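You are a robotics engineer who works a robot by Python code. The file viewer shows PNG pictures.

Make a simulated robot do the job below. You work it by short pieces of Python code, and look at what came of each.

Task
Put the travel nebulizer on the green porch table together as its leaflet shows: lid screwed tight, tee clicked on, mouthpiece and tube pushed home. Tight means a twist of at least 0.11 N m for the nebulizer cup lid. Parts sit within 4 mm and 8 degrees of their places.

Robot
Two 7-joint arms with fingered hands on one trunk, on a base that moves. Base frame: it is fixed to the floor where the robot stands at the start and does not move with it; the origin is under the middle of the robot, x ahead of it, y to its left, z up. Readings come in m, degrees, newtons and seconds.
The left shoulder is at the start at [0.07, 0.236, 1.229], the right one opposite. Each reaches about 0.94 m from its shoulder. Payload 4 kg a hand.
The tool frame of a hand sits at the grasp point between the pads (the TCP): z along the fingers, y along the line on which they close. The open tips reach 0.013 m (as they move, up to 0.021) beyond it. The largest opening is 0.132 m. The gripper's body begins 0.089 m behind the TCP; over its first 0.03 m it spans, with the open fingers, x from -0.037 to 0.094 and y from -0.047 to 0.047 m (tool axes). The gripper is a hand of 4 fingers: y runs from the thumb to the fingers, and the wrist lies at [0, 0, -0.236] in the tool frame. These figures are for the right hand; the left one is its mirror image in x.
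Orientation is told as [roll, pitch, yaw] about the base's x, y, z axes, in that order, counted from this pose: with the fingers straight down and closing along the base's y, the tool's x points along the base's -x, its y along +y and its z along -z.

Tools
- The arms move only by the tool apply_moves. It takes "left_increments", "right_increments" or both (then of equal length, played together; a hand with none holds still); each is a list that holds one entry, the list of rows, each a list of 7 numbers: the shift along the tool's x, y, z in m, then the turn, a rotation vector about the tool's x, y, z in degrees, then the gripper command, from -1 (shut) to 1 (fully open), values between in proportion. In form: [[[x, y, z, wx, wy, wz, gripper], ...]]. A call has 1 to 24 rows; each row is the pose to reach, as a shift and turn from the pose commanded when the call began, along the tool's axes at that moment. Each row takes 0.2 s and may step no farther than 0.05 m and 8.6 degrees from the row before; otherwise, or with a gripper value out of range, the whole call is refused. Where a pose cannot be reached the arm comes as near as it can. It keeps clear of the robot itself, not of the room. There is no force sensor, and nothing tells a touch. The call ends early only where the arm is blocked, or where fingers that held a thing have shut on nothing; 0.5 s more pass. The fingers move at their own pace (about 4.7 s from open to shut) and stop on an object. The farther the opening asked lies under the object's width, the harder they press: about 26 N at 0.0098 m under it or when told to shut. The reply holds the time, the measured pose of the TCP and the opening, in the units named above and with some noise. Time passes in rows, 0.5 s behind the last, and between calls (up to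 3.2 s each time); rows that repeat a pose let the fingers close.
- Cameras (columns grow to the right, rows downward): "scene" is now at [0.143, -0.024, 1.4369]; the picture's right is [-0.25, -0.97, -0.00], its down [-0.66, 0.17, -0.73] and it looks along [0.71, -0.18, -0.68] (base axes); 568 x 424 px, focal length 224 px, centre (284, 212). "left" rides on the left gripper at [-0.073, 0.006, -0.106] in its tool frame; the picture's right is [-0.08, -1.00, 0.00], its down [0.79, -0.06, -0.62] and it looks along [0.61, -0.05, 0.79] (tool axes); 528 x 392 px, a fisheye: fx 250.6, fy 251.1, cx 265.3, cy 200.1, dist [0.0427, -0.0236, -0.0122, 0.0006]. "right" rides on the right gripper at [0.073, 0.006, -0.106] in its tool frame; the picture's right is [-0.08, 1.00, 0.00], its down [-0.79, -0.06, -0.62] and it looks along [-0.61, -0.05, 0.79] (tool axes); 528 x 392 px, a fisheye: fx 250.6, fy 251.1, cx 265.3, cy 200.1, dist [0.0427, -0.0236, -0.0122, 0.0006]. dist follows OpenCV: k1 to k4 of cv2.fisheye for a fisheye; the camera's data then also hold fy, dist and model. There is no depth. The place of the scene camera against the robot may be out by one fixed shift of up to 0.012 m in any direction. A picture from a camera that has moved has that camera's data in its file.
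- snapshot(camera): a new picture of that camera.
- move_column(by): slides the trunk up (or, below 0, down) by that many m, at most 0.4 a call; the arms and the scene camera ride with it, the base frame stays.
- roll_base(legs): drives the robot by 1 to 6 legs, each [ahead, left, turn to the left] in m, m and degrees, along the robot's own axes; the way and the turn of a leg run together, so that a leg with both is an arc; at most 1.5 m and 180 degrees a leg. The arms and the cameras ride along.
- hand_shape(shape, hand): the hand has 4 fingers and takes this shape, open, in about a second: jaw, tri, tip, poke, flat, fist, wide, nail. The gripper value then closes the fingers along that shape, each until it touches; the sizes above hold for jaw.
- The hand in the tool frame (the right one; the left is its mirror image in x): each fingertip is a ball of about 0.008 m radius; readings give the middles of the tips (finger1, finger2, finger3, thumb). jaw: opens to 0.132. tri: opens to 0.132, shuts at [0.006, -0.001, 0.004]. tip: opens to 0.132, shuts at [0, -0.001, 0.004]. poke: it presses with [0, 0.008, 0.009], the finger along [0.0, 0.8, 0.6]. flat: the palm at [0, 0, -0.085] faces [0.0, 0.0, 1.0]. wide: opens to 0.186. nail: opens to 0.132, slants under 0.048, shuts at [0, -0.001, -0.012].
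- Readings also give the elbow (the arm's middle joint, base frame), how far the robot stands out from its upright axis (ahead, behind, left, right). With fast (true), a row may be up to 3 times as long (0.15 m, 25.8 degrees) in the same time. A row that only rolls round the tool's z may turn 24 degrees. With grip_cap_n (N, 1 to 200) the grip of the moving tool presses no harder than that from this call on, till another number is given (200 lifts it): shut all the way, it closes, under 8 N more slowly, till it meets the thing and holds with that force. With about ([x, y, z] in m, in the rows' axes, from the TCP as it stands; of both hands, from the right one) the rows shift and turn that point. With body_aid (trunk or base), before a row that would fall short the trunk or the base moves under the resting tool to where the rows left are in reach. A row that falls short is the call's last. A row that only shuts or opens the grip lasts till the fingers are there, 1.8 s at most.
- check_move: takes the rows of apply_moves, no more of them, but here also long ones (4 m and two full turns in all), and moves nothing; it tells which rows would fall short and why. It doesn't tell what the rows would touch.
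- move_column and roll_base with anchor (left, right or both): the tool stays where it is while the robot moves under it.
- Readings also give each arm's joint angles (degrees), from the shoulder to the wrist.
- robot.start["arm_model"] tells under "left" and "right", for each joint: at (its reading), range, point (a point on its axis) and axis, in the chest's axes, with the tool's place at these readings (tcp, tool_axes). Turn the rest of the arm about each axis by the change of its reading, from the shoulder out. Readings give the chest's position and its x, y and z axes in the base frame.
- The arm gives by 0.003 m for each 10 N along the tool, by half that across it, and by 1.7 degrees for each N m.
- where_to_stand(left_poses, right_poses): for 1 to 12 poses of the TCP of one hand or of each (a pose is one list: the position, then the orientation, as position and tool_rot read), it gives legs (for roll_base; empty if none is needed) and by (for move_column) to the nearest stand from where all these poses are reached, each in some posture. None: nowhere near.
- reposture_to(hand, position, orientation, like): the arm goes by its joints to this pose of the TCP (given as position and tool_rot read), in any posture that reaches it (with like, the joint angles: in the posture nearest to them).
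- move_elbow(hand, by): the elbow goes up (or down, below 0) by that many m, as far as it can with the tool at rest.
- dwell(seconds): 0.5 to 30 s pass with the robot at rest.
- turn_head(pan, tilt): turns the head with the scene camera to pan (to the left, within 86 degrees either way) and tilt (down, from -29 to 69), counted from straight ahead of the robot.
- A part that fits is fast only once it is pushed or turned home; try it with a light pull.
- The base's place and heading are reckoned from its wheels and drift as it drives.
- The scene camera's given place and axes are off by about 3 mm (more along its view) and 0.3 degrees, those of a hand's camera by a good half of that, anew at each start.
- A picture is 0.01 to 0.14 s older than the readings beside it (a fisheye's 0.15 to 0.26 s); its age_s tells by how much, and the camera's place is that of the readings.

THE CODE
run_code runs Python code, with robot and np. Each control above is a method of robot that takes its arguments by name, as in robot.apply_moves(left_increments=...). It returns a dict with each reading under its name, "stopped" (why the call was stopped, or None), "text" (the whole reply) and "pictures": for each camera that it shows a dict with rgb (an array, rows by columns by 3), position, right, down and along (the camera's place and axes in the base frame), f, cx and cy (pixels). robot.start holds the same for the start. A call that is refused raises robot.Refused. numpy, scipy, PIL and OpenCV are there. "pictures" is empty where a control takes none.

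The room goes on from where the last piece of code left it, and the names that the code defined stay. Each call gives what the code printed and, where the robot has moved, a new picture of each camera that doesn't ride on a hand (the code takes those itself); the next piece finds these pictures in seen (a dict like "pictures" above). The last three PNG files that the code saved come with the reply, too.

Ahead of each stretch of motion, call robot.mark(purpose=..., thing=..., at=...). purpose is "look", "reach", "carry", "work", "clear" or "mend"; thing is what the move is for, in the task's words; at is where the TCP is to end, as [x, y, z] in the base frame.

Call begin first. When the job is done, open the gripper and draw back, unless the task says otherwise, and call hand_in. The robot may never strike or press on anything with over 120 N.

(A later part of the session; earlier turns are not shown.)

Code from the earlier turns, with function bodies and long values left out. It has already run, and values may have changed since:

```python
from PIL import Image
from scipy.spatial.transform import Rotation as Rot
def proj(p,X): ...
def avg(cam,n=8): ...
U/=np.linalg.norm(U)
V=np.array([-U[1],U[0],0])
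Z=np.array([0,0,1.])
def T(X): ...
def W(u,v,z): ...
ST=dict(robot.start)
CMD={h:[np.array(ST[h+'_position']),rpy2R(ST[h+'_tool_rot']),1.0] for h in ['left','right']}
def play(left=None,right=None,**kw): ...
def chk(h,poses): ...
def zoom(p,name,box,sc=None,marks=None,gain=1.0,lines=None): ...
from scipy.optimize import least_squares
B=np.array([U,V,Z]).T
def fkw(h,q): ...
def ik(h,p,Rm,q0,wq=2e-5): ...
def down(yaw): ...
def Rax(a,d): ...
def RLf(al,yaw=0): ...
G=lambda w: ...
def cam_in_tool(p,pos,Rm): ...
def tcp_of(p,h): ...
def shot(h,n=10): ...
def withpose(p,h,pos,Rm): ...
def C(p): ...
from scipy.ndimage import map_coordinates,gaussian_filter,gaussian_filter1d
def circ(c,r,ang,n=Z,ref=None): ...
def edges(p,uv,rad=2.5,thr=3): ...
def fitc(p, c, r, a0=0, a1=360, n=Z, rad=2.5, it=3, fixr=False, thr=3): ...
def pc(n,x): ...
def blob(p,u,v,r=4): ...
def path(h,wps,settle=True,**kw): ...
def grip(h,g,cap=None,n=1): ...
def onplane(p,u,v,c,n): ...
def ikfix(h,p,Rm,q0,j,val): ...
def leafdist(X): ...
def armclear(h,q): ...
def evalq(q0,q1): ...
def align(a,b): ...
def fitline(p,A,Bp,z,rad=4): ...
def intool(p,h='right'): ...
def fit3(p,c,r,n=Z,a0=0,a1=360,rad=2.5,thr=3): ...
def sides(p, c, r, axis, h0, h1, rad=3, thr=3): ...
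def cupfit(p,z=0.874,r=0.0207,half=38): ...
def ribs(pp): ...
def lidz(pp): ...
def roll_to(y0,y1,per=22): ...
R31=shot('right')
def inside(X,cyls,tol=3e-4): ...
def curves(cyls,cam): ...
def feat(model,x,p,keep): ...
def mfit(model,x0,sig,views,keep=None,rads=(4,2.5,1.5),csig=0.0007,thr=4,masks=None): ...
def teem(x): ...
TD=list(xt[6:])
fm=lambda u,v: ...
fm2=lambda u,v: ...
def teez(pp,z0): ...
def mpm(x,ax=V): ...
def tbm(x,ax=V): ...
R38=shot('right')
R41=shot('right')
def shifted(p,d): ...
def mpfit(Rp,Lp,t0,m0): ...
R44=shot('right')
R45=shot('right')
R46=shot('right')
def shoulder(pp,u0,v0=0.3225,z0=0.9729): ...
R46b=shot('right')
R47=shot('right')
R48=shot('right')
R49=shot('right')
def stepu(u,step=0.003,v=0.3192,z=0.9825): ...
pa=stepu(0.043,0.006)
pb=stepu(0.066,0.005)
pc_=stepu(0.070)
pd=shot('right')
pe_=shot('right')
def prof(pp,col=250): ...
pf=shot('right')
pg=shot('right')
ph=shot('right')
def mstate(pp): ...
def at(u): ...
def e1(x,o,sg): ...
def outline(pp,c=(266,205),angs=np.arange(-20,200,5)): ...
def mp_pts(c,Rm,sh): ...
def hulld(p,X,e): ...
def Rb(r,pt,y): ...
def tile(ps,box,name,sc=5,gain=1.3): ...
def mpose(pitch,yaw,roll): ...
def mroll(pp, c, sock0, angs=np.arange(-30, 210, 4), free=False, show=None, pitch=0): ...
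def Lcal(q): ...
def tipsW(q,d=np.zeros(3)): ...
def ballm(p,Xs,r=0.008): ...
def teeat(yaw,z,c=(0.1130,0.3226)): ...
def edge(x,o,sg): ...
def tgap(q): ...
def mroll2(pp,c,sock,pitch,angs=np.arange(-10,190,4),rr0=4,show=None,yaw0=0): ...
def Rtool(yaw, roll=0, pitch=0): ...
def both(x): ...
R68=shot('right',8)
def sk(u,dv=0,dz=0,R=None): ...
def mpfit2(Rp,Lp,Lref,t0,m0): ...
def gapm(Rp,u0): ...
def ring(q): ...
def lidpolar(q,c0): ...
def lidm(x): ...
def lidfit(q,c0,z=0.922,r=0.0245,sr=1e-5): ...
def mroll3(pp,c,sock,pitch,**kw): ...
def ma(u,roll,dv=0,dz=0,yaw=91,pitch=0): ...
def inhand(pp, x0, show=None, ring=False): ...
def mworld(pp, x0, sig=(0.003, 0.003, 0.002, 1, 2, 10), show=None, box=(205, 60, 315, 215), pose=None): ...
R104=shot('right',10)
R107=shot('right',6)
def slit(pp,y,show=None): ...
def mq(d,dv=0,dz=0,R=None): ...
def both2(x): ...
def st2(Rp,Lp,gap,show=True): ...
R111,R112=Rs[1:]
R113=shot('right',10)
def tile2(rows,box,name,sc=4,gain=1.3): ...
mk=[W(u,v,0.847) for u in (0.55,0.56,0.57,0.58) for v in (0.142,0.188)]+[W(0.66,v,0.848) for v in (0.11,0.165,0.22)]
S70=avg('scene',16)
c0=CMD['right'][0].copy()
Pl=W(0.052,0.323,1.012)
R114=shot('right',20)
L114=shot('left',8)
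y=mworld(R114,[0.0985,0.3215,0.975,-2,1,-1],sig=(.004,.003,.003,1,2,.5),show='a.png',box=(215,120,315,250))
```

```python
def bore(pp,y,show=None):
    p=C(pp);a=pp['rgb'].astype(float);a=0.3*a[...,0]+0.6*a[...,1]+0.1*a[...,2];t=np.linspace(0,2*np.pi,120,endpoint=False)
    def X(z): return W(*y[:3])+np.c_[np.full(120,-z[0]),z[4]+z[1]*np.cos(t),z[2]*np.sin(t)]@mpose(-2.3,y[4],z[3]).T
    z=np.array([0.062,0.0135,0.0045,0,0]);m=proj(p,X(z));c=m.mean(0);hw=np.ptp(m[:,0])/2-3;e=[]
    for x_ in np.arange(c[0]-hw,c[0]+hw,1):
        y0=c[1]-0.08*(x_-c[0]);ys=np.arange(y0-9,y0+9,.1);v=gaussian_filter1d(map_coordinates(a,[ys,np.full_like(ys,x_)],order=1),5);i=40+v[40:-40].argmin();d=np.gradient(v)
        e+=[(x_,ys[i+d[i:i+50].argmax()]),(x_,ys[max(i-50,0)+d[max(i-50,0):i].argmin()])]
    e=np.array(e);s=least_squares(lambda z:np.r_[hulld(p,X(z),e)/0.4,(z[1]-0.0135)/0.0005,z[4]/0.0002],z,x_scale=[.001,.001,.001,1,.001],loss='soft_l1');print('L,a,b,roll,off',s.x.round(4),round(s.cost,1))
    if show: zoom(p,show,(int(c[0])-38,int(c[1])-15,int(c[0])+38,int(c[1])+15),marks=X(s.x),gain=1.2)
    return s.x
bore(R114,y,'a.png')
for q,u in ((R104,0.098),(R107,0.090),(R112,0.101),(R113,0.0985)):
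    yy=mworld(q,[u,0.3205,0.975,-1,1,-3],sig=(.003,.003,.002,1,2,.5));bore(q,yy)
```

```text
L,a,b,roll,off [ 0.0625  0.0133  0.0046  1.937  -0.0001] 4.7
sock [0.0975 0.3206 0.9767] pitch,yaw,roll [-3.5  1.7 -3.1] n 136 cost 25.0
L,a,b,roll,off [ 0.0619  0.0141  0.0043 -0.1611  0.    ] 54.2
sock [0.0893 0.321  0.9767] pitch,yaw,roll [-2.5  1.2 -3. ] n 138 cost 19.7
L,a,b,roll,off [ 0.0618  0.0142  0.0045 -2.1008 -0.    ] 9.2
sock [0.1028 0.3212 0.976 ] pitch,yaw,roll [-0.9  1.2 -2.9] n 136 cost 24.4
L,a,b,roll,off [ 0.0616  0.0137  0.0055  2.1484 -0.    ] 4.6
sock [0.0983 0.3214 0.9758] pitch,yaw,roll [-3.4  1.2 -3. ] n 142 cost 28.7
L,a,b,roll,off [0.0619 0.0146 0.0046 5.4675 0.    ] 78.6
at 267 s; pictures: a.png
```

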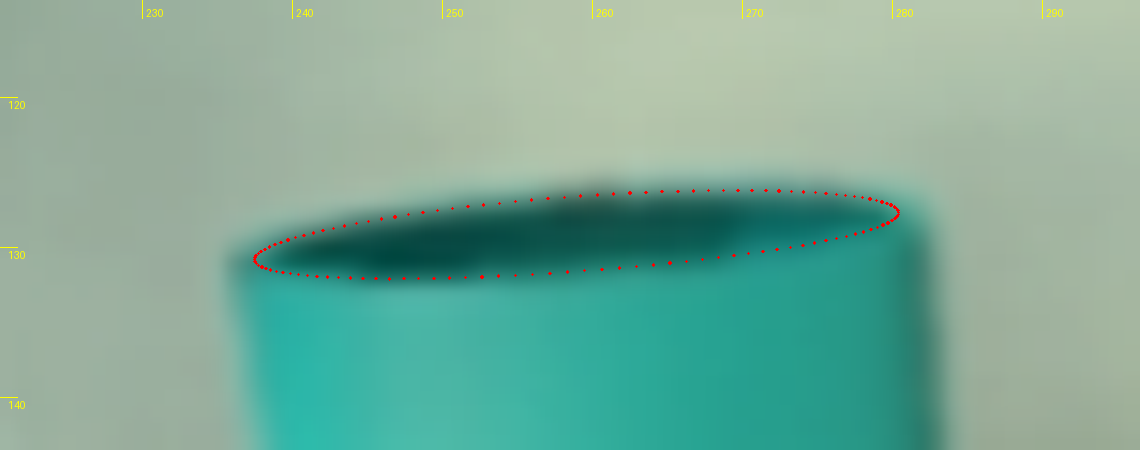

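```python
g_=G(0.042)
ps=path('right',[(W(0.10,0.328,1.028),down(-88),g_),(W(0.30,0.34,1.022),down(-75)),(W(0.46,0.34,1.0),down(-58)),(W(0.575,0.305,0.96),down(-40))],step=0.045,rstep=8)
chk('right',ps+[(W(0.64,0.2,0.91),down(-5),g_),(W(0.66,0.16,0.852),down(0),g_)])
robot.mark(purpose='reach',thing='tube',at=list(map(float,W(0.66,0.162,0.852))))
play(right=ps)
R115=shot('right',16);L115=shot('left',6);print(tgap(L115),ring(L115))
uv=proj(R115,W(0.662,0.18,0.848)).astype(int);print(uv)
zoom(R115,'a.png',(uv[0]-60,max(uv[1]-50,0),uv[0]+60,uv[1]+50),gain=1.2)
zoom(R115,'r.png',(0,0,528,392),sc=2)
```

```text
every row is in reach
right fingertips at the last pose, as now bent (base frame): [[0.834, -0.465, 0.862], [0.897, -0.508, 0.845], [0.869, -0.436, 0.862], [0.934, -0.554, 0.845]]
right t 270.4 T [0.5733 0.3056 0.9566] err mm [-1.7  0.6 -3.4] rot err [ 0.11  0.5  -0.13] w 0.0424 q [102.8, 45.7, -130.2, 55.1, -68.8, 25.0, 51.1] elbow [0.5239 0.0238 1.3477]
right cmd [0.575 0.305 0.96 ] cam-cmd [-0.5 -0.5 -2.8] [-0.33  0.38 -0.19] read-cmd [-1.7  0.6 -3.4]
left cmd [0.055  0.3217 0.86  ] cam-cmd [-0.1 -0.3  2.9] [-0.59 -0.09  0.14] read-cmd [-0.1 -0.5  1.1]
('stem edge', np.float64(267.7), 'bar edge', np.float64(288.25)) (np.float64(288.35), np.float64(306.3), np.float64(17.95))
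[109  99]
at 270 s; pictures: scene, a.png, r.png
```

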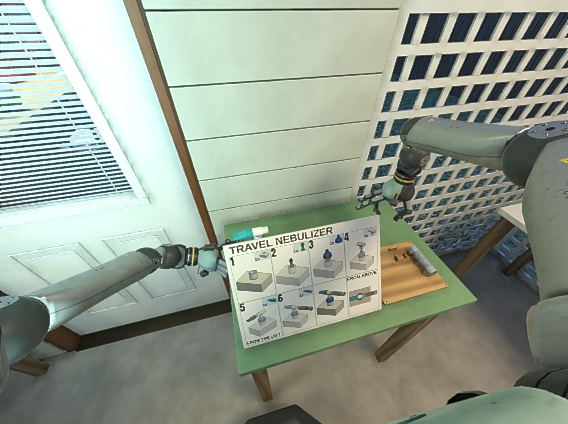

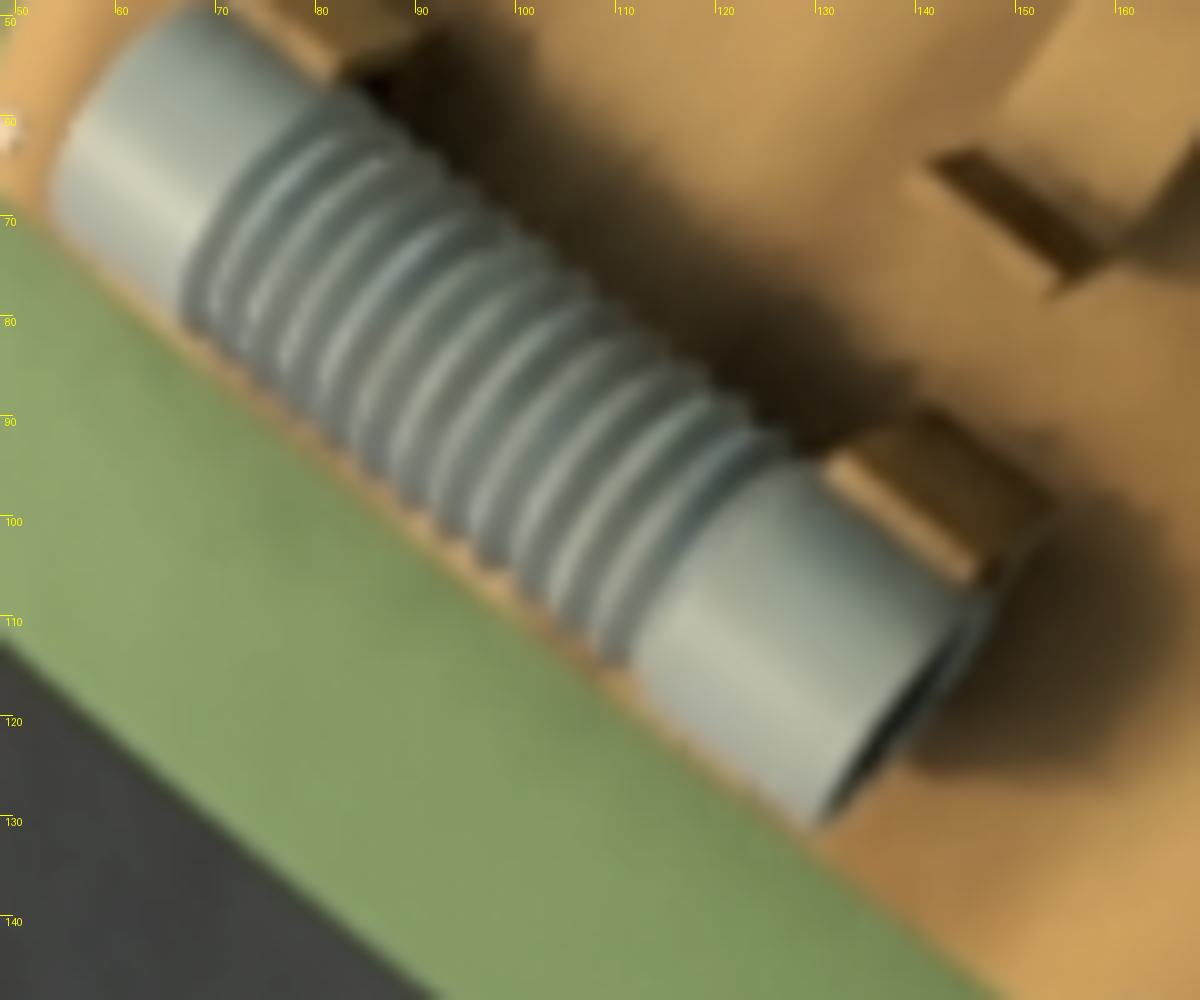

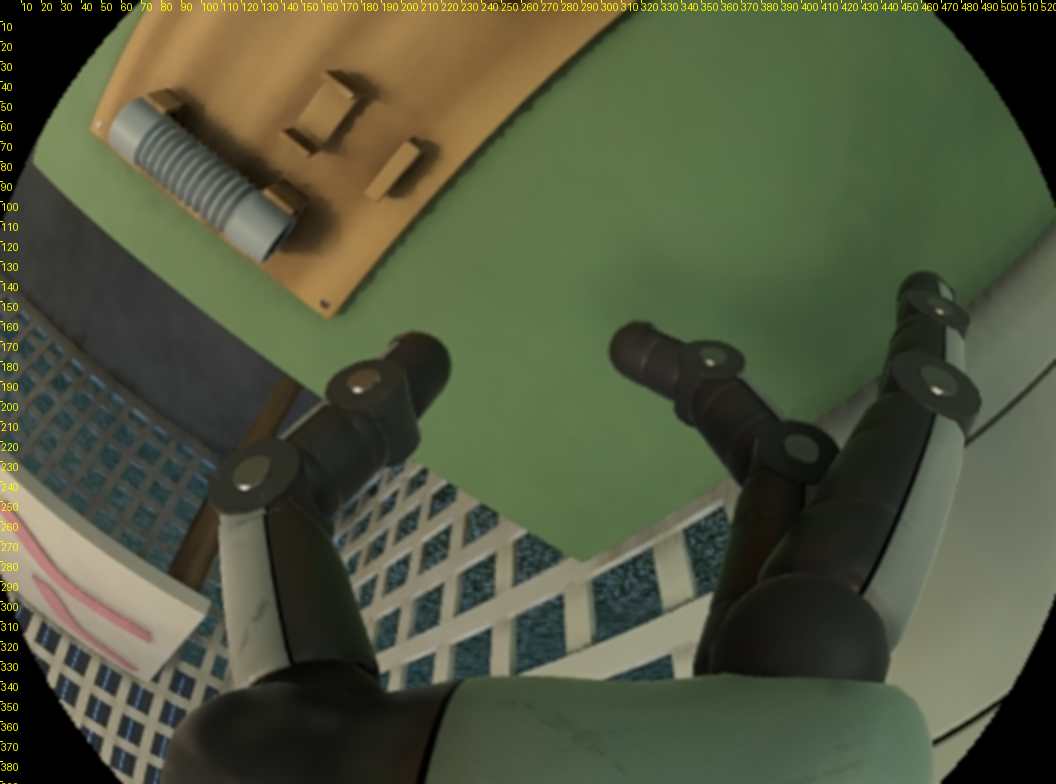

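```python
play(right=path('right',[(W(0.645,0.19,0.91),down(-6)),(W(0.659,0.162,0.882),down(0))],step=0.04,rstep=8))
R116=shot('right',16)
def tbm2(x):
    c=W(*x[:3]);a=Rot.from_rotvec(B@np.radians(x[3:6])).as_matrix()@TAX
    return [(c,a,x[6],0,x[7]),(c,a,x[9],x[8]-x[10],x[8])]
TAX=V
x,vs=mfit(tbm2,[0.662,0.109,0.848,0,0,0,0.0144,0.022,0.11,0.0144,0.022],[.004,.004,.003,.5,.01,2,.0001,.002,.003,.001,.002],[C(R116)],[0,1,2,4,5,7],csig=1e-5,rads=(8,5,3,1.5));print(x.round(4))
zoom(vs[0][0],'a.png',(190,40,340,250),gain=1.1,marks=vs[0][1])
```

```text
right t 272.9 T [0.6573 0.1615 0.881 ] err mm [-1.7 -0.5 -1. ] rot err [-0.08  0.58 -0.23] w 0.0424 q [97.2, 71.5, -123.5, 73.9, -64.9, 9.7, 3.9] elbow [ 0.6106 -0.0978  1.3099]
right cmd [0.659 0.162 0.882] cam-cmd [-1.4 -1.1 -2. ] [-0.47  0.5  -0.16] read-cmd [-1.7 -0.5 -1. ]
n [85] med px 0.20 cam shifts mm [[-0.0, -0.0, -0.0]]
[ 0.6622  0.1093  0.8613  3.1514 -0.      0.015   0.0145  0.022   0.0982
  0.0129  0.022 ]
at 273 s; pictures: scene, a.png
```

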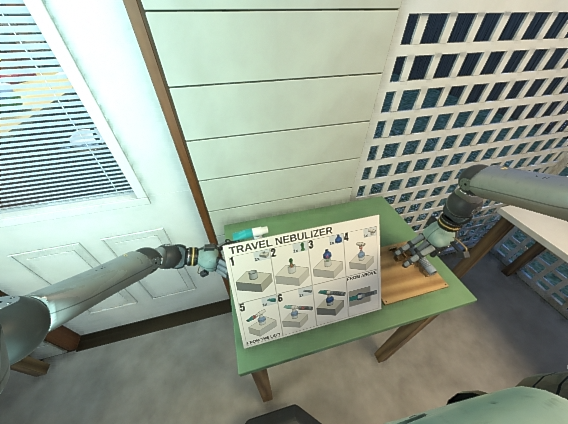

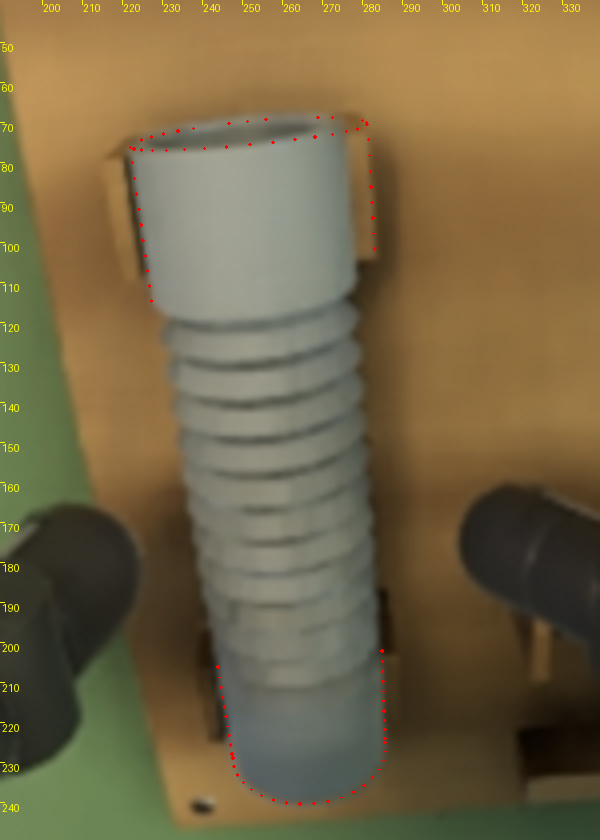

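```python
def grey(p):
    q=dict(p);a=p['rgb'].astype(float);b=np.clip(2*a[...,2]-a[...,0]*0.9,0,255);q['rgb']=np.stack([b]*3,-1);return q
x,vs=mfit(tbm2,[0.663,0.110,0.849,0,0,0,0.0144,0.023,0.11,0.0144,0.021],[.004,.004,.003,.5,.01,2,.001,.002,.003,.001,.002],[grey(R116),grey(R115),grey(R41),grey(R38)],None,csig=0.0008,rads=(5,3,2,1.5),thr=6);print(x.round(4))
zoom(R116,'a.png',(190,40,340,250),gain=1.1,marks=vs[0][1]+R116['position']-vs[0][0]['position']);zoom(vs[1][0],'b.png',(45,40,165,140),gain=1.1,marks=vs[1][1])
x1,vs=mfit(tbm2,x,[.004,.004,.003,.01,.01,2,1e-5,1e-5,1e-5,1e-5,1e-5],[grey(C(R116))],None,csig=1e-5,rads=(5,3,2,1.5),thr=6);print(x1.round(4))
```

```text
n [123, 110, 106, 100] med px 0.25 cam shifts mm [[0.3, 0.1, -1.1], [3.0, 2.5, -0.2], [-3.6, -1.2, 5.4], [-0.1, -0.3, 0.2]]
[ 0.663   0.1095  0.8472  0.3553 -0.      0.657   0.0144  0.0225  0.1111
  0.0144  0.0214]
n [125] med px 0.20 cam shifts mm [[-0.0, -0.0, -0.0]]
[0.6645 0.1105 0.8507 0.3566 0.     0.7051 0.0144 0.0225 0.1111 0.0144
 0.0214]
at 273 s; pictures: a.png, b.png
```

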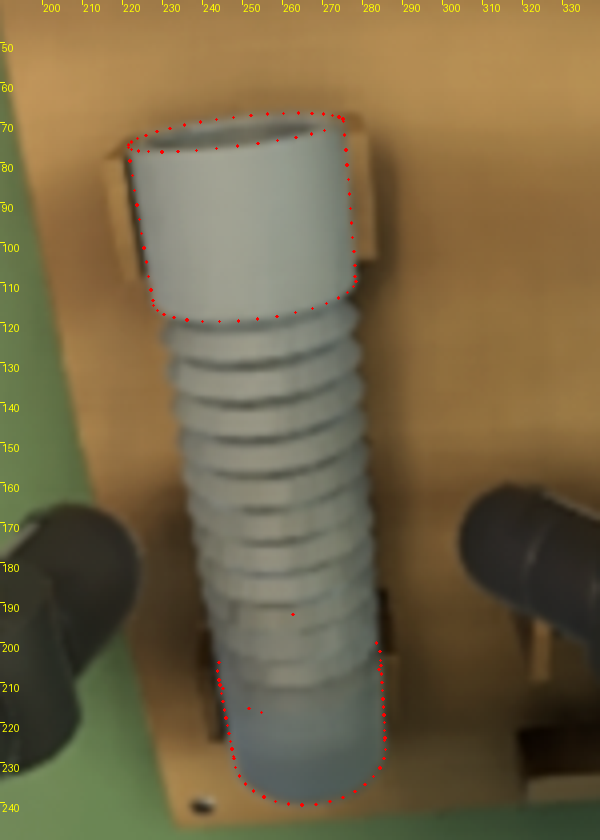

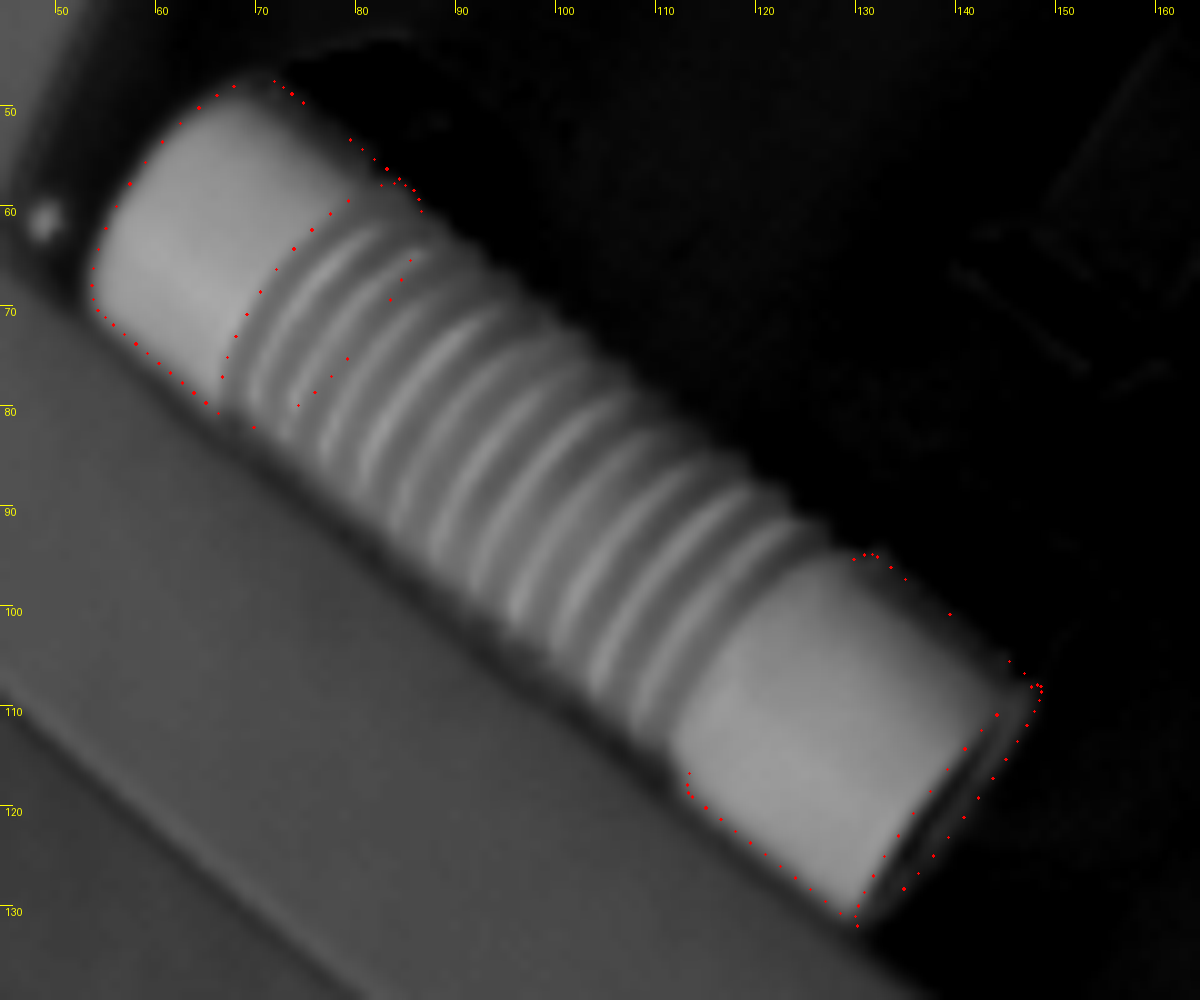

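```python
TBD=[0.0144,0.022,0.1107,0.0144,0.022]
Rt=down(0.7);Pt=W(0.6617,0.162,0.8558)
robot.mark(purpose='reach',thing='tube',at=list(map(float,Pt)))
play(right=[(Pt+h*Z,Rt,G(0.036)) for h in (0.019,0.008,0.0005,0)])
R117=shot('right',10)
x1,vs=mfit(tbm2,list(x1[:6])+TBD,[.004,.004,.003,.01,.01,2]+[1e-5]*5,[grey(C(R117))],None,csig=1e-5,rads=(5,3,2,1.5),thr=6);print(x1.round(4))
zoom(C(R117),'a.png',(180,40,350,280),gain=1.1,marks=np.vstack([vs[0][1],ballm(C(R117),tipsW(R117)[[1,3]])]))
```

```text
right t 274.2 T [0.6592 0.1612 0.8548] err mm [-2.5 -0.8 -1. ] rot err [0.04 0.42 0.07] w 0.036 q [92.9, 70.0, -123.7, 71.6, -60.6, 10.7, 3.2] elbow [ 0.6087 -0.0887  1.2983]
right cmd [0.6617 0.162  0.8558] cam-cmd [-1.1 -0.5 -2.7] [-0.27  0.51  0.06] read-cmd [-2.5 -0.8 -1. ]
n [134] med px 0.28 cam shifts mm [[0.0, 0.0, -0.0]]
[0.664  0.1097 0.8514 0.3568 0.     0.4971 0.0144 0.022  0.1107 0.0144
 0.022 ]
at 274 s; pictures: scene, a.png
```

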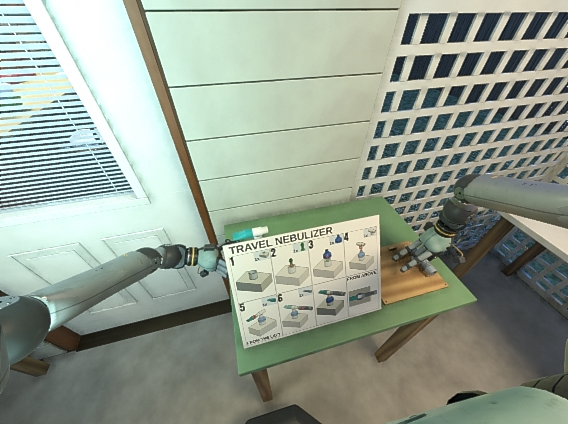

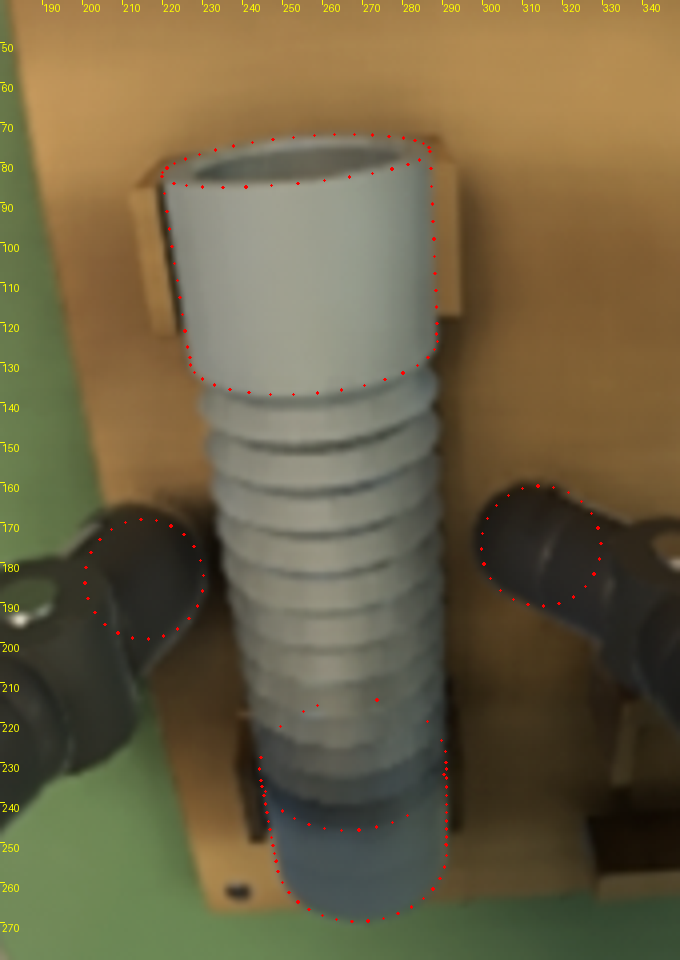

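```python
play(right=[(Pt,Rt,-1)],grip_cap_n=14);print(ST['right_fingertips'])
R118=shot('right',6)
robot.mark(purpose='carry',thing='tube',at=list(map(float,W(0.215,0.326,0.979))))
if ST['right_gripper_width']<0.0275 and ST['right_gripper_width']>0.018:
    play(right=[(Pt+h*Z,Rt,-1) for h in (0.004,0.013,0.026,0.034)])
R119=shot('right',10)
x1,vs=mfit(tbm2,[0.664,0.1097,0.8514+T(CMD['right'][0])[2]-0.8558,0.3,0,0.5]+TBD,[.004,.004,.003,2,.01,2]+[1e-5]*5,[grey(C(R119))],None,csig=1e-5,rads=(5,3,2,1.5),thr=6);print(x1.round(4))
tile([R117,R118,R119],(200,60,320,280),'a.png',sc=4)
```

```text
right t 275.7 T [0.6593 0.161  0.855 ] err mm [-2.4 -1.  -0.8] rot err [0.04 0.42 0.07] w 0.0207 q [92.9, 70.1, -123.7, 71.7, -60.6, 10.6, 3.2] elbow [ 0.6086 -0.0912  1.3007]
[[0.0228, 0.0921, -0.004], [0.0004, 0.0177, 0.0052], [-0.0228, 0.0912, -0.003], [-0.0002, -0.0222, 0.0036]]
right cmd [0.6617 0.162  0.8558] cam-cmd [-1.  -0.8 -2.6] [-0.26  0.51  0.05] read-cmd [-2.4 -1.  -0.8]
right t 277.0 T [0.6607 0.1617 0.8877] err mm [-1.  -0.3 -2.1] rot err [ 0.32  0.4  -0.03] w 0.0207 q [97.5, 72.3, -122.2, 73.9, -66.4, 9.3, 2.1] elbow [ 0.6146 -0.1003  1.31  ]
right cmd [0.6617 0.162  0.8898] cam-cmd [-1.  -0.8 -2.7] [-0.16  0.36  0.03] read-cmd [-1.  -0.3 -2.1]
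n [128] med px 0.34 cam shifts mm [[0.0, -0.0, -0.0]]
[0.6638 0.11   0.8865 0.3951 0.     0.2703 0.0144 0.022  0.1107 0.0144
 0.022 ]
at 277 s; pictures: scene, a.png
```

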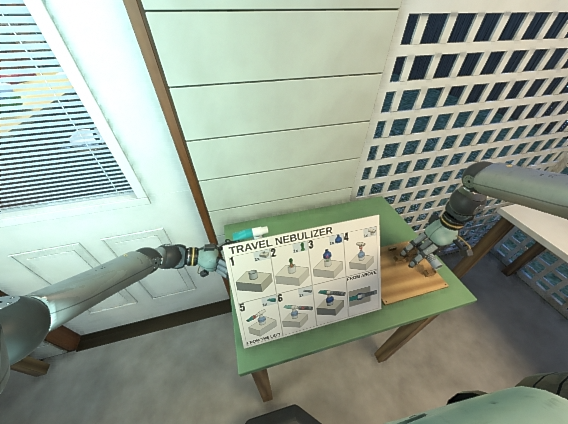

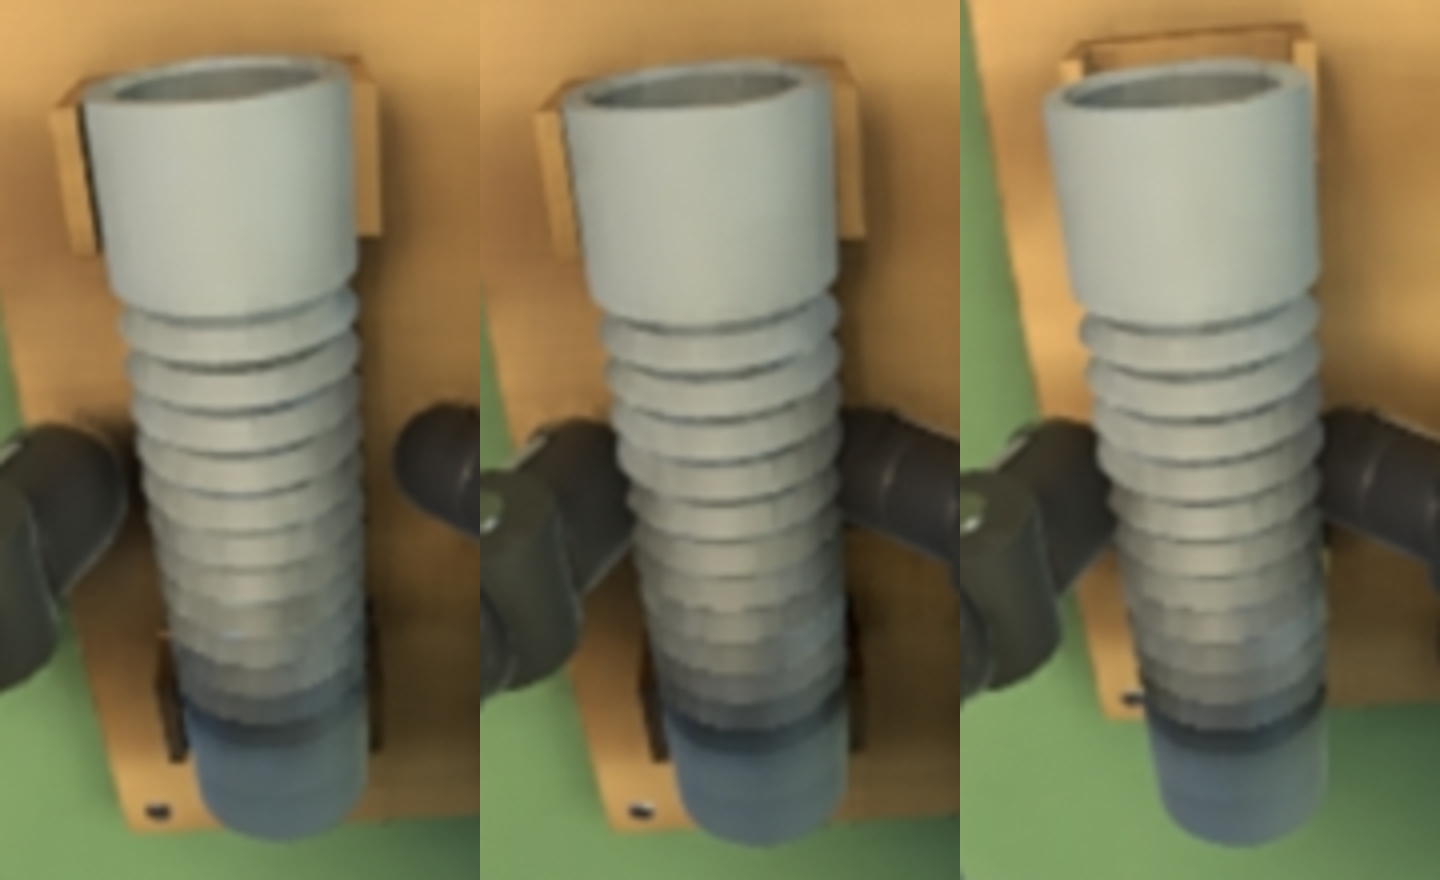

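```python
offB=(W(*x1[:3])-CMD['right'][0])@CMD['right'][1];offB[2]=0.0038;print(offB)
Rb_=Rtool(-88.5,0,-0.4)
def tb(u,dv=0,dz=0,R=None):
    R=Rb_ if R is None else R
    return (W(u,0.3222+(u-0.1135)*0.02+dv,0.974+dz)-R@offB,R,-1)
fin=tb(0.163)
ps=path('right',[(W(0.645,0.2,0.925),down(-12)),(W(0.575,0.305,0.96),down(-40)),(W(0.46,0.342,0.99),down(-63)),(W(0.30,0.335,0.986),down(-86)),tb(0.185)[:2]],step=0.04,rstep=8,settle=False)[:-1]+[tb(0.180),tb(0.170),tb(0.1645),fin]
chk('right',ps)
robot.mark(purpose='carry',thing='tube',at=list(map(float,fin[0])))
play(right=ps)
R120=shot('right',12);L120=shot('left',8);print(tgap(L120),ring(L120))
S120=avg('scene',24)
zoom(R120,'a.png',(180,0,340,280),gain=1.1);zoom(S120,'s.png',(225,205,320,255))
```

```text
[ 0.052  -0.0015  0.0038]
every row is in reach
right fingertips at the last pose, as now bent (base frame): [[0.814, -0.01, 0.974], [0.781, -0.068, 0.972], [0.841, -0.047, 0.972], [0.751, -0.093, 0.974]]
right t 281.4 T [0.2143 0.327  0.9772] err mm [-0.7  1.  -0.2] rot err [0.19 0.55 0.07] w 0.0207 q [99.9, 21.0, -112.6, 72.2, -73.8, 15.0, 140.0] elbow [0.3859 0.0972 1.3545]
right cmd [0.215  0.326  0.9774] cam-cmd [ 0.6  2.  -0.3] [-0.19  0.47  0.17] read-cmd [-0.7  1.  -0.2]
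left cmd [0.055  0.3217 0.86  ] cam-cmd [-0.2 -0.3  2.8] [-0.59 -0.17  0.12] read-cmd [-0.1 -0.5  1.1]
('stem edge', np.float64(267.55), 'bar edge', np.float64(288.15)) (np.float64(288.25), np.float64(306.2), np.float64(17.95))
at 281 s; pictures: scene, a.png, s.png
```

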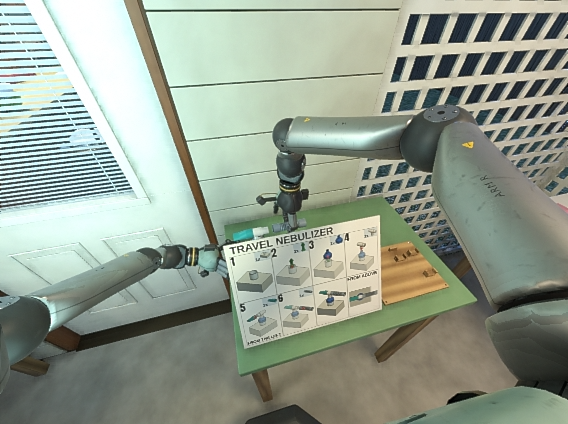

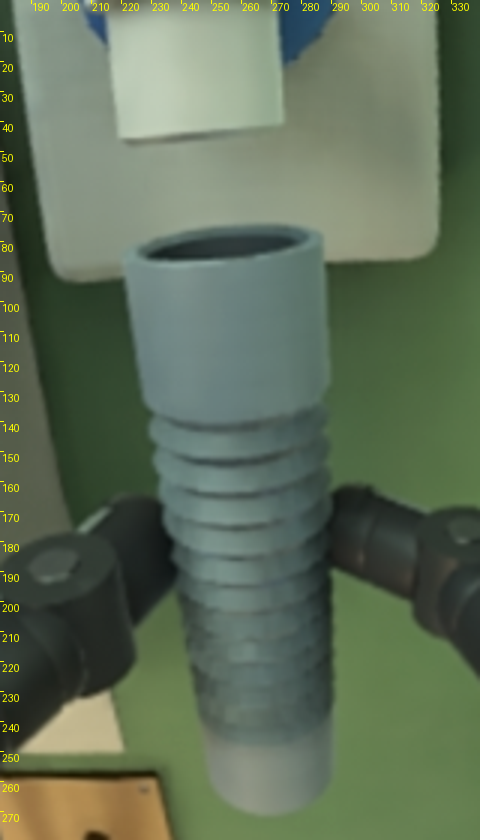

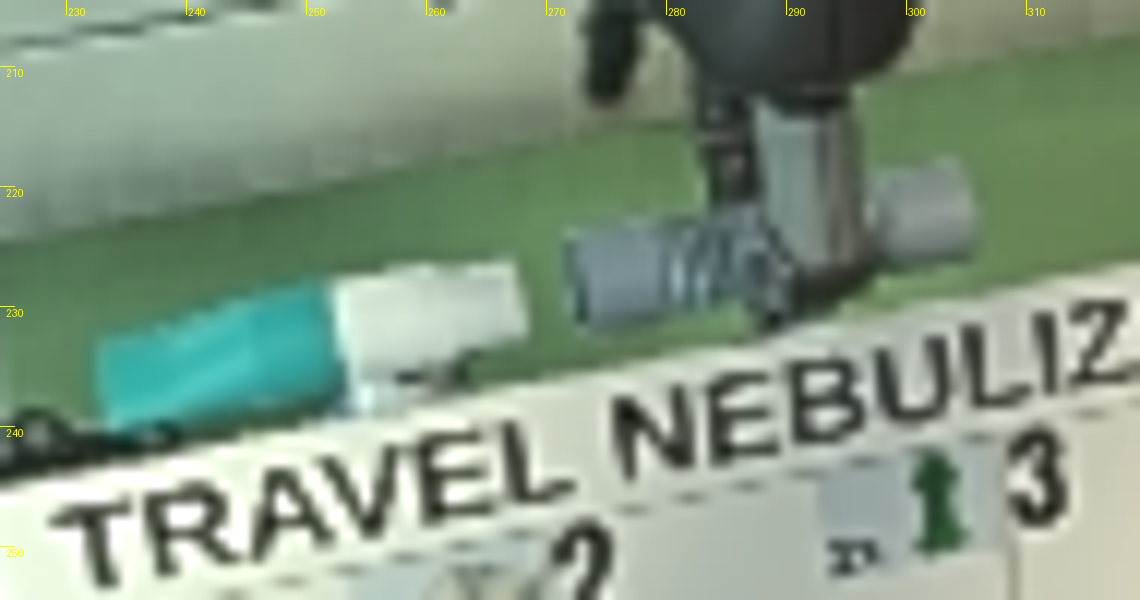

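```python
def tt(x):
    t=teem(list(x[:3])+[0,0,x[3]]+TD);c,a=t[0][0],t[0][1]
    b=Rot.from_rotvec(B@np.radians([0,x[7],x[8]])).as_matrix()@a
    s=c+a*(TD[2]+x[4])+x[5]*V+x[6]*Z
    return t+[(s,b,0.0144,0,0.022),(s,b,0.0144,0.0887,0.1107),(s,b,0.0125,0.022,0.0887)]
KT=[0,1,2,3,4,5,7,16,17,18,19,20,21,23]
def tfit(Rp,gap,show='a.png'):
    x,vs=mfit(tt,[0.113,0.3212,0.974,1.1,gap,0,0,0,0],[.003,.003,.003,.3,.004,.002,.003,2,2],[C(Rp)],KT,csig=1e-5,rads=(6,4,2.5,1.5,1.2),thr=3)
    print('tee',x[:4].round(4),'gap,dv,dz',(x[4:7]*1e3).round(1),'pitch,yaw',x[7:].round(1))
    if show: zoom(vs[0][0],show,(190,0,330,280),gain=1.1,marks=vs[0][1])
    return x
xt=tfit(R120,0.035)
x,vs=mfit(lambda x:tt(x)[:5],[0.113,0.3212,0.974,1,0.012,0,0,0,0],[.003,.003,.003,.3,.004,.002,.003,1,2],[C(R68)],[4,5,16,17,18],csig=1e-5,rads=(4,2.5,1.5,1.2),thr=3);print('engaged ref',(x[4:7]*1e3).round(1))
def centre(S,u,z=0.974):
    a=S['rgb'].astype(float);g=a[...,2]-a[...,1]*0.66;c=W(u,0.3212+(u-0.113)*0.019,z);hs=np.arange(-0.045,0.045,0.0002);uv=proj(S,c+hs[:,None]*Z);v=map_coordinates(g,[uv[:,1],uv[:,0]],order=1);d=gaussian_filter1d(v,8,order=1)
    return hs,d
uv0=proj(S120,W(0.147,0.322,0.974));print(uv0)
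a=S120['rgb'].astype(float)
for x0 in (262,264,266,274,276,278,300,302):
    col=a[214:238,x0];print(x0,(col[:,2]).astype(int).tolist())
```

```text
n [139] med px 0.21 cam shifts mm [[0.0, 0.0, 0.0]]
tee [0.1129 0.3208 0.9736 0.9576] gap,dv,dz [36.1  1.5  0.9] pitch,yaw [0.5 0.1]
n [52] med px 0.12 cam shifts mm [[-0.0, -0.0, 0.0]]
engaged ref [12.4 -0.3  1.8]
[267.7155 232.2459]
262 [117, 112, 106, 105, 91, 86, 87, 87, 87, 88, 89, 89, 89, 144, 179, 190, 203, 203, 202, 200, 175, 99, 80, 96]
264 [115, 111, 106, 102, 86, 87, 88, 88, 89, 90, 90, 90, 97, 188, 181, 187, 199, 199, 191, 173, 76, 84, 79, 98]
266 [112, 109, 102, 92, 87, 88, 87, 89, 90, 90, 92, 93, 118, 195, 179, 187, 192, 190, 179, 140, 89, 83, 82, 157]
274 [98, 93, 81, 85, 85, 86, 88, 92, 99, 107, 129, 141, 145, 147, 147, 141, 134, 114, 101, 99, 83, 88, 184, 196]
276 [85, 81, 86, 85, 86, 87, 89, 93, 103, 114, 129, 142, 145, 148, 147, 136, 127, 103, 90, 88, 86, 115, 200, 206]
278 [100, 78, 81, 81, 82, 83, 88, 91, 98, 130, 136, 145, 144, 148, 143, 133, 122, 88, 88, 88, 85, 163, 193, 200]
300 [84, 83, 86, 89, 97, 129, 135, 138, 145, 144, 132, 116, 88, 75, 109, 102, 129, 166, 170, 174, 178, 182, 186, 192]
302 [87, 86, 88, 94, 107, 126, 135, 140, 148, 142, 129, 117, 83, 89, 107, 102, 158, 170, 180, 86, 98, 128, 158, 185]
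at 281 s; pictures: a.png
```

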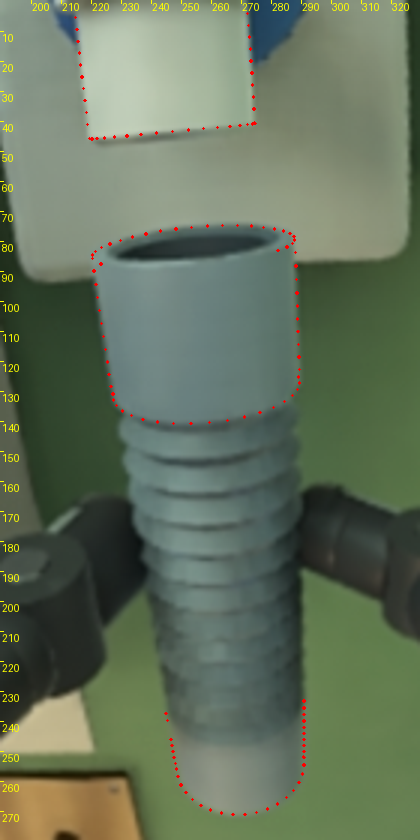

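```python
Rb_=Rtool(-88.6,0,0.0)
dv,dz=-0.0014,-0.0004
robot.mark(purpose='work',thing='tube',at=list(map(float,tb(0.127,dv,dz)[0])))
play(right=[tb(u,dv,dz) for u in (0.158,0.153,0.1503,0.150)],grip_cap_n=10)
R121=shot('right',12);xt=tfit(R121,0.023)
S121=avg('scene',24);zoom(S121,'s.png',(225,205,320,255))
```

```text
right t 282.4 T [0.202  0.3246 0.9763] err mm [ 0.   0.3 -1.1] rot err [0.05 0.56 0.17] w 0.0207 q [99.7, 19.1, -112.2, 71.5, -74.5, 15.0, 141.0] elbow [0.3765 0.0992 1.3578]
right cmd [0.2019 0.3243 0.9774] cam-cmd [ 0.3  1.6 -0.5] [-0.35  0.43  0.2 ] read-cmd [ 0.   0.3 -1.1]
n [166] med px 0.27 cam shifts mm [[0.0, -0.0, 0.0]]
tee [0.1113 0.3213 0.972  0.7594] gap,dv,dz [24.9 -0.2  1.6] pitch,yaw [-0.2  0.3]
at 282 s; pictures: scene, a.png, s.png
```

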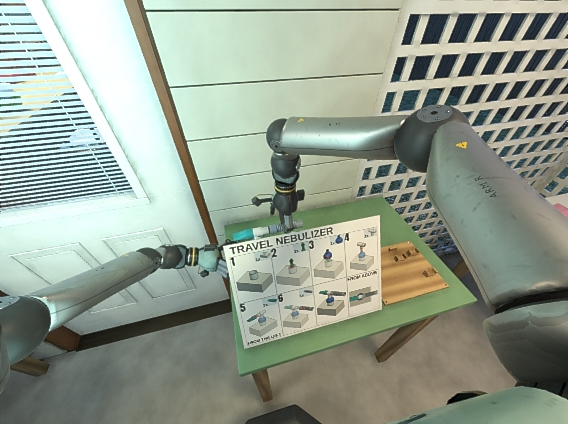

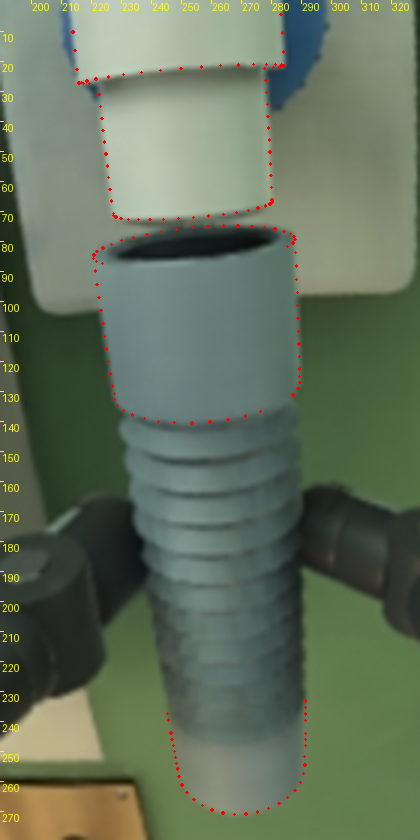

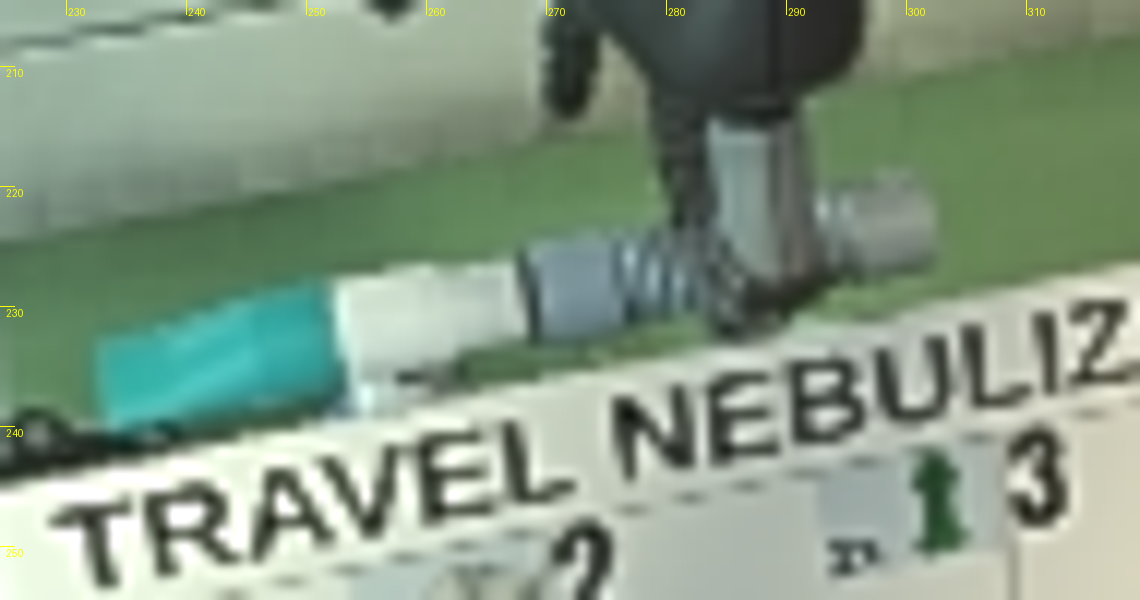

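```python
dz=-0.0006
play(right=[tb(u,dv,dz) for u in (0.147,0.1445,0.1422,0.142)])
R122=shot('right',10);L122=shot('left',6);xt=tfit(R122,0.016);print(tgap(L122),ring(L122))
```

```text
right t 283.4 T [0.193  0.3262 0.9756] err mm [-1.   2.1 -1.6] rot err [0.05 0.56 0.17] w 0.0207 q [99.5, 18.1, -111.9, 70.9, -74.7, 15.0, 141.5] elbow [0.3723 0.1015 1.3543]
right cmd [0.1939 0.3241 0.9772] cam-cmd [ 0.   2.4 -2.3] [-0.5   0.38  0.25] read-cmd [-1.   2.1 -1.6]
left cmd [0.055  0.3217 0.86  ] cam-cmd [-0.2 -0.3  2.8] [-0.59 -0.18  0.11] read-cmd [-0.1 -0.5  1.1]
n [141] med px 0.22 cam shifts mm [[0.0, 0.0, 0.0]]
tee [0.1114 0.321  0.9734 0.8726] gap,dv,dz [16.7 -0.   0.8] pitch,yaw [0.8 0.1]
('stem edge', np.float64(267.55), 'bar edge', np.float64(288.15)) (np.float64(288.25), np.float64(306.15), np.float64(17.9))
at 283 s; pictures: scene, a.png
```

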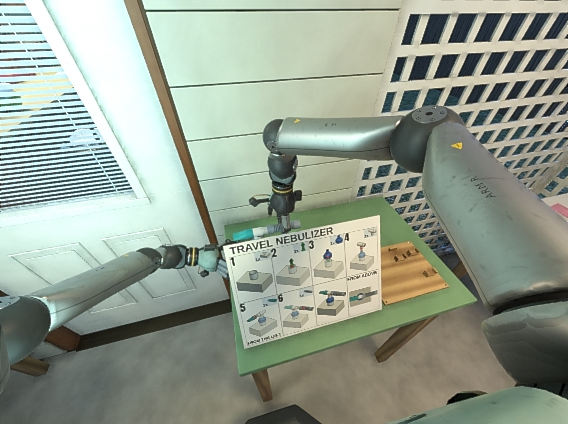

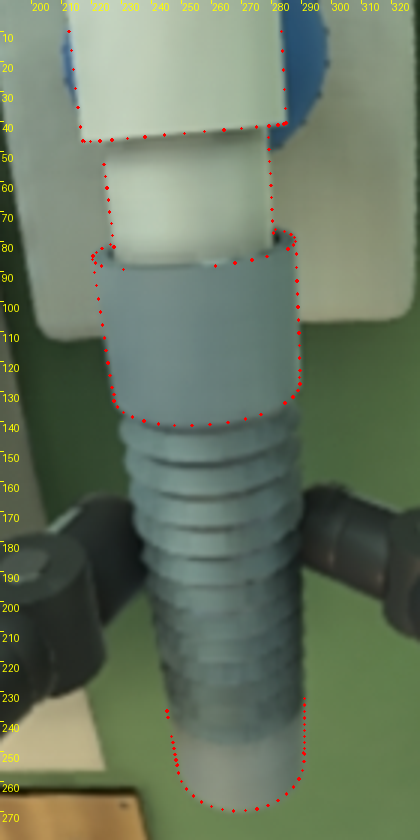

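```python
dz=-0.0002
play(right=[tb(u,dv,dz) for u in (0.138,0.134,0.1305,0.1291,0.129)])
R123=shot('right',10);L123=shot('left',6);xt=tfit(R123,0.004,None);print(tgap(L123),ring(L123))
if 0.002<xt[4]<0.0055:
    play(right=[tb(u,dv,dz) for u in (0.127,0.1256,0.1255)])
R124=shot('right',10);L124=shot('left',6);xt=tfit(R124,0.0008,None);print(tgap(L124),ring(L124))
tile([R122,R123,R124],(205,10,305,150),'a.png',sc=5,gain=1.1)
```

```text
right t 284.5 T [0.1805 0.3243 0.9764] err mm [-0.4  0.4 -1.2] rot err [0.05 0.56 0.17] w 0.0207 q [99.2, 16.6, -111.4, 70.1, -74.9, 14.9, 142.3] elbow [0.3605 0.1046 1.3537]
right cmd [0.1809 0.3238 0.9776] cam-cmd [ 1.6  1.6 -1.1] [-0.46  0.31  0.21] read-cmd [-0.4  0.4 -1.2]
left cmd [0.055  0.3217 0.86  ] cam-cmd [-0.3 -0.3  2.8] [-0.59 -0.18  0.11] read-cmd [-0.1 -0.5  1.1]
n [143] med px 0.21 cam shifts mm [[0.0, 0.0, -0.0]]
tee [0.1116 0.3211 0.974  0.7318] gap,dv,dz [ 3.4 -0.   1.1] pitch,yaw [1.3 0.2]
('stem edge', np.float64(267.55), 'bar edge', np.float64(288.15)) (np.float64(288.2), np.float64(306.05), np.float64(17.85))
right t 285.3 T [0.178  0.3245 0.9771] err mm [ 0.6  0.7 -0.5] rot err [0.05 0.56 0.17] w 0.0207 q [99.2, 16.2, -111.3, 69.9, -75.1, 14.9, 142.5] elbow [0.3608 0.1056 1.3524]
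right cmd [0.1774 0.3238 0.9776] cam-cmd [ 2.3  1.  -0.2] [-0.41  0.4   0.18] read-cmd [ 0.6  0.7 -0.5]
left cmd [0.055  0.3217 0.86  ] cam-cmd [-0.2 -0.3  2.9] [-0.59 -0.16  0.12] read-cmd [-0.1 -0.5  1.1]
n [129] med px 0.17 cam shifts mm [[0.0, 0.0, 0.0]]
tee [0.1113 0.3208 0.9734 0.9991] gap,dv,dz [-0.3 -0.2  1.3] pitch,yaw [0.2 0.4]
('stem edge', np.float64(267.55), 'bar edge', np.float64(288.15)) (np.float64(288.25), np.float64(306.1), np.float64(17.85))
at 285 s; pictures: scene, a.png
```

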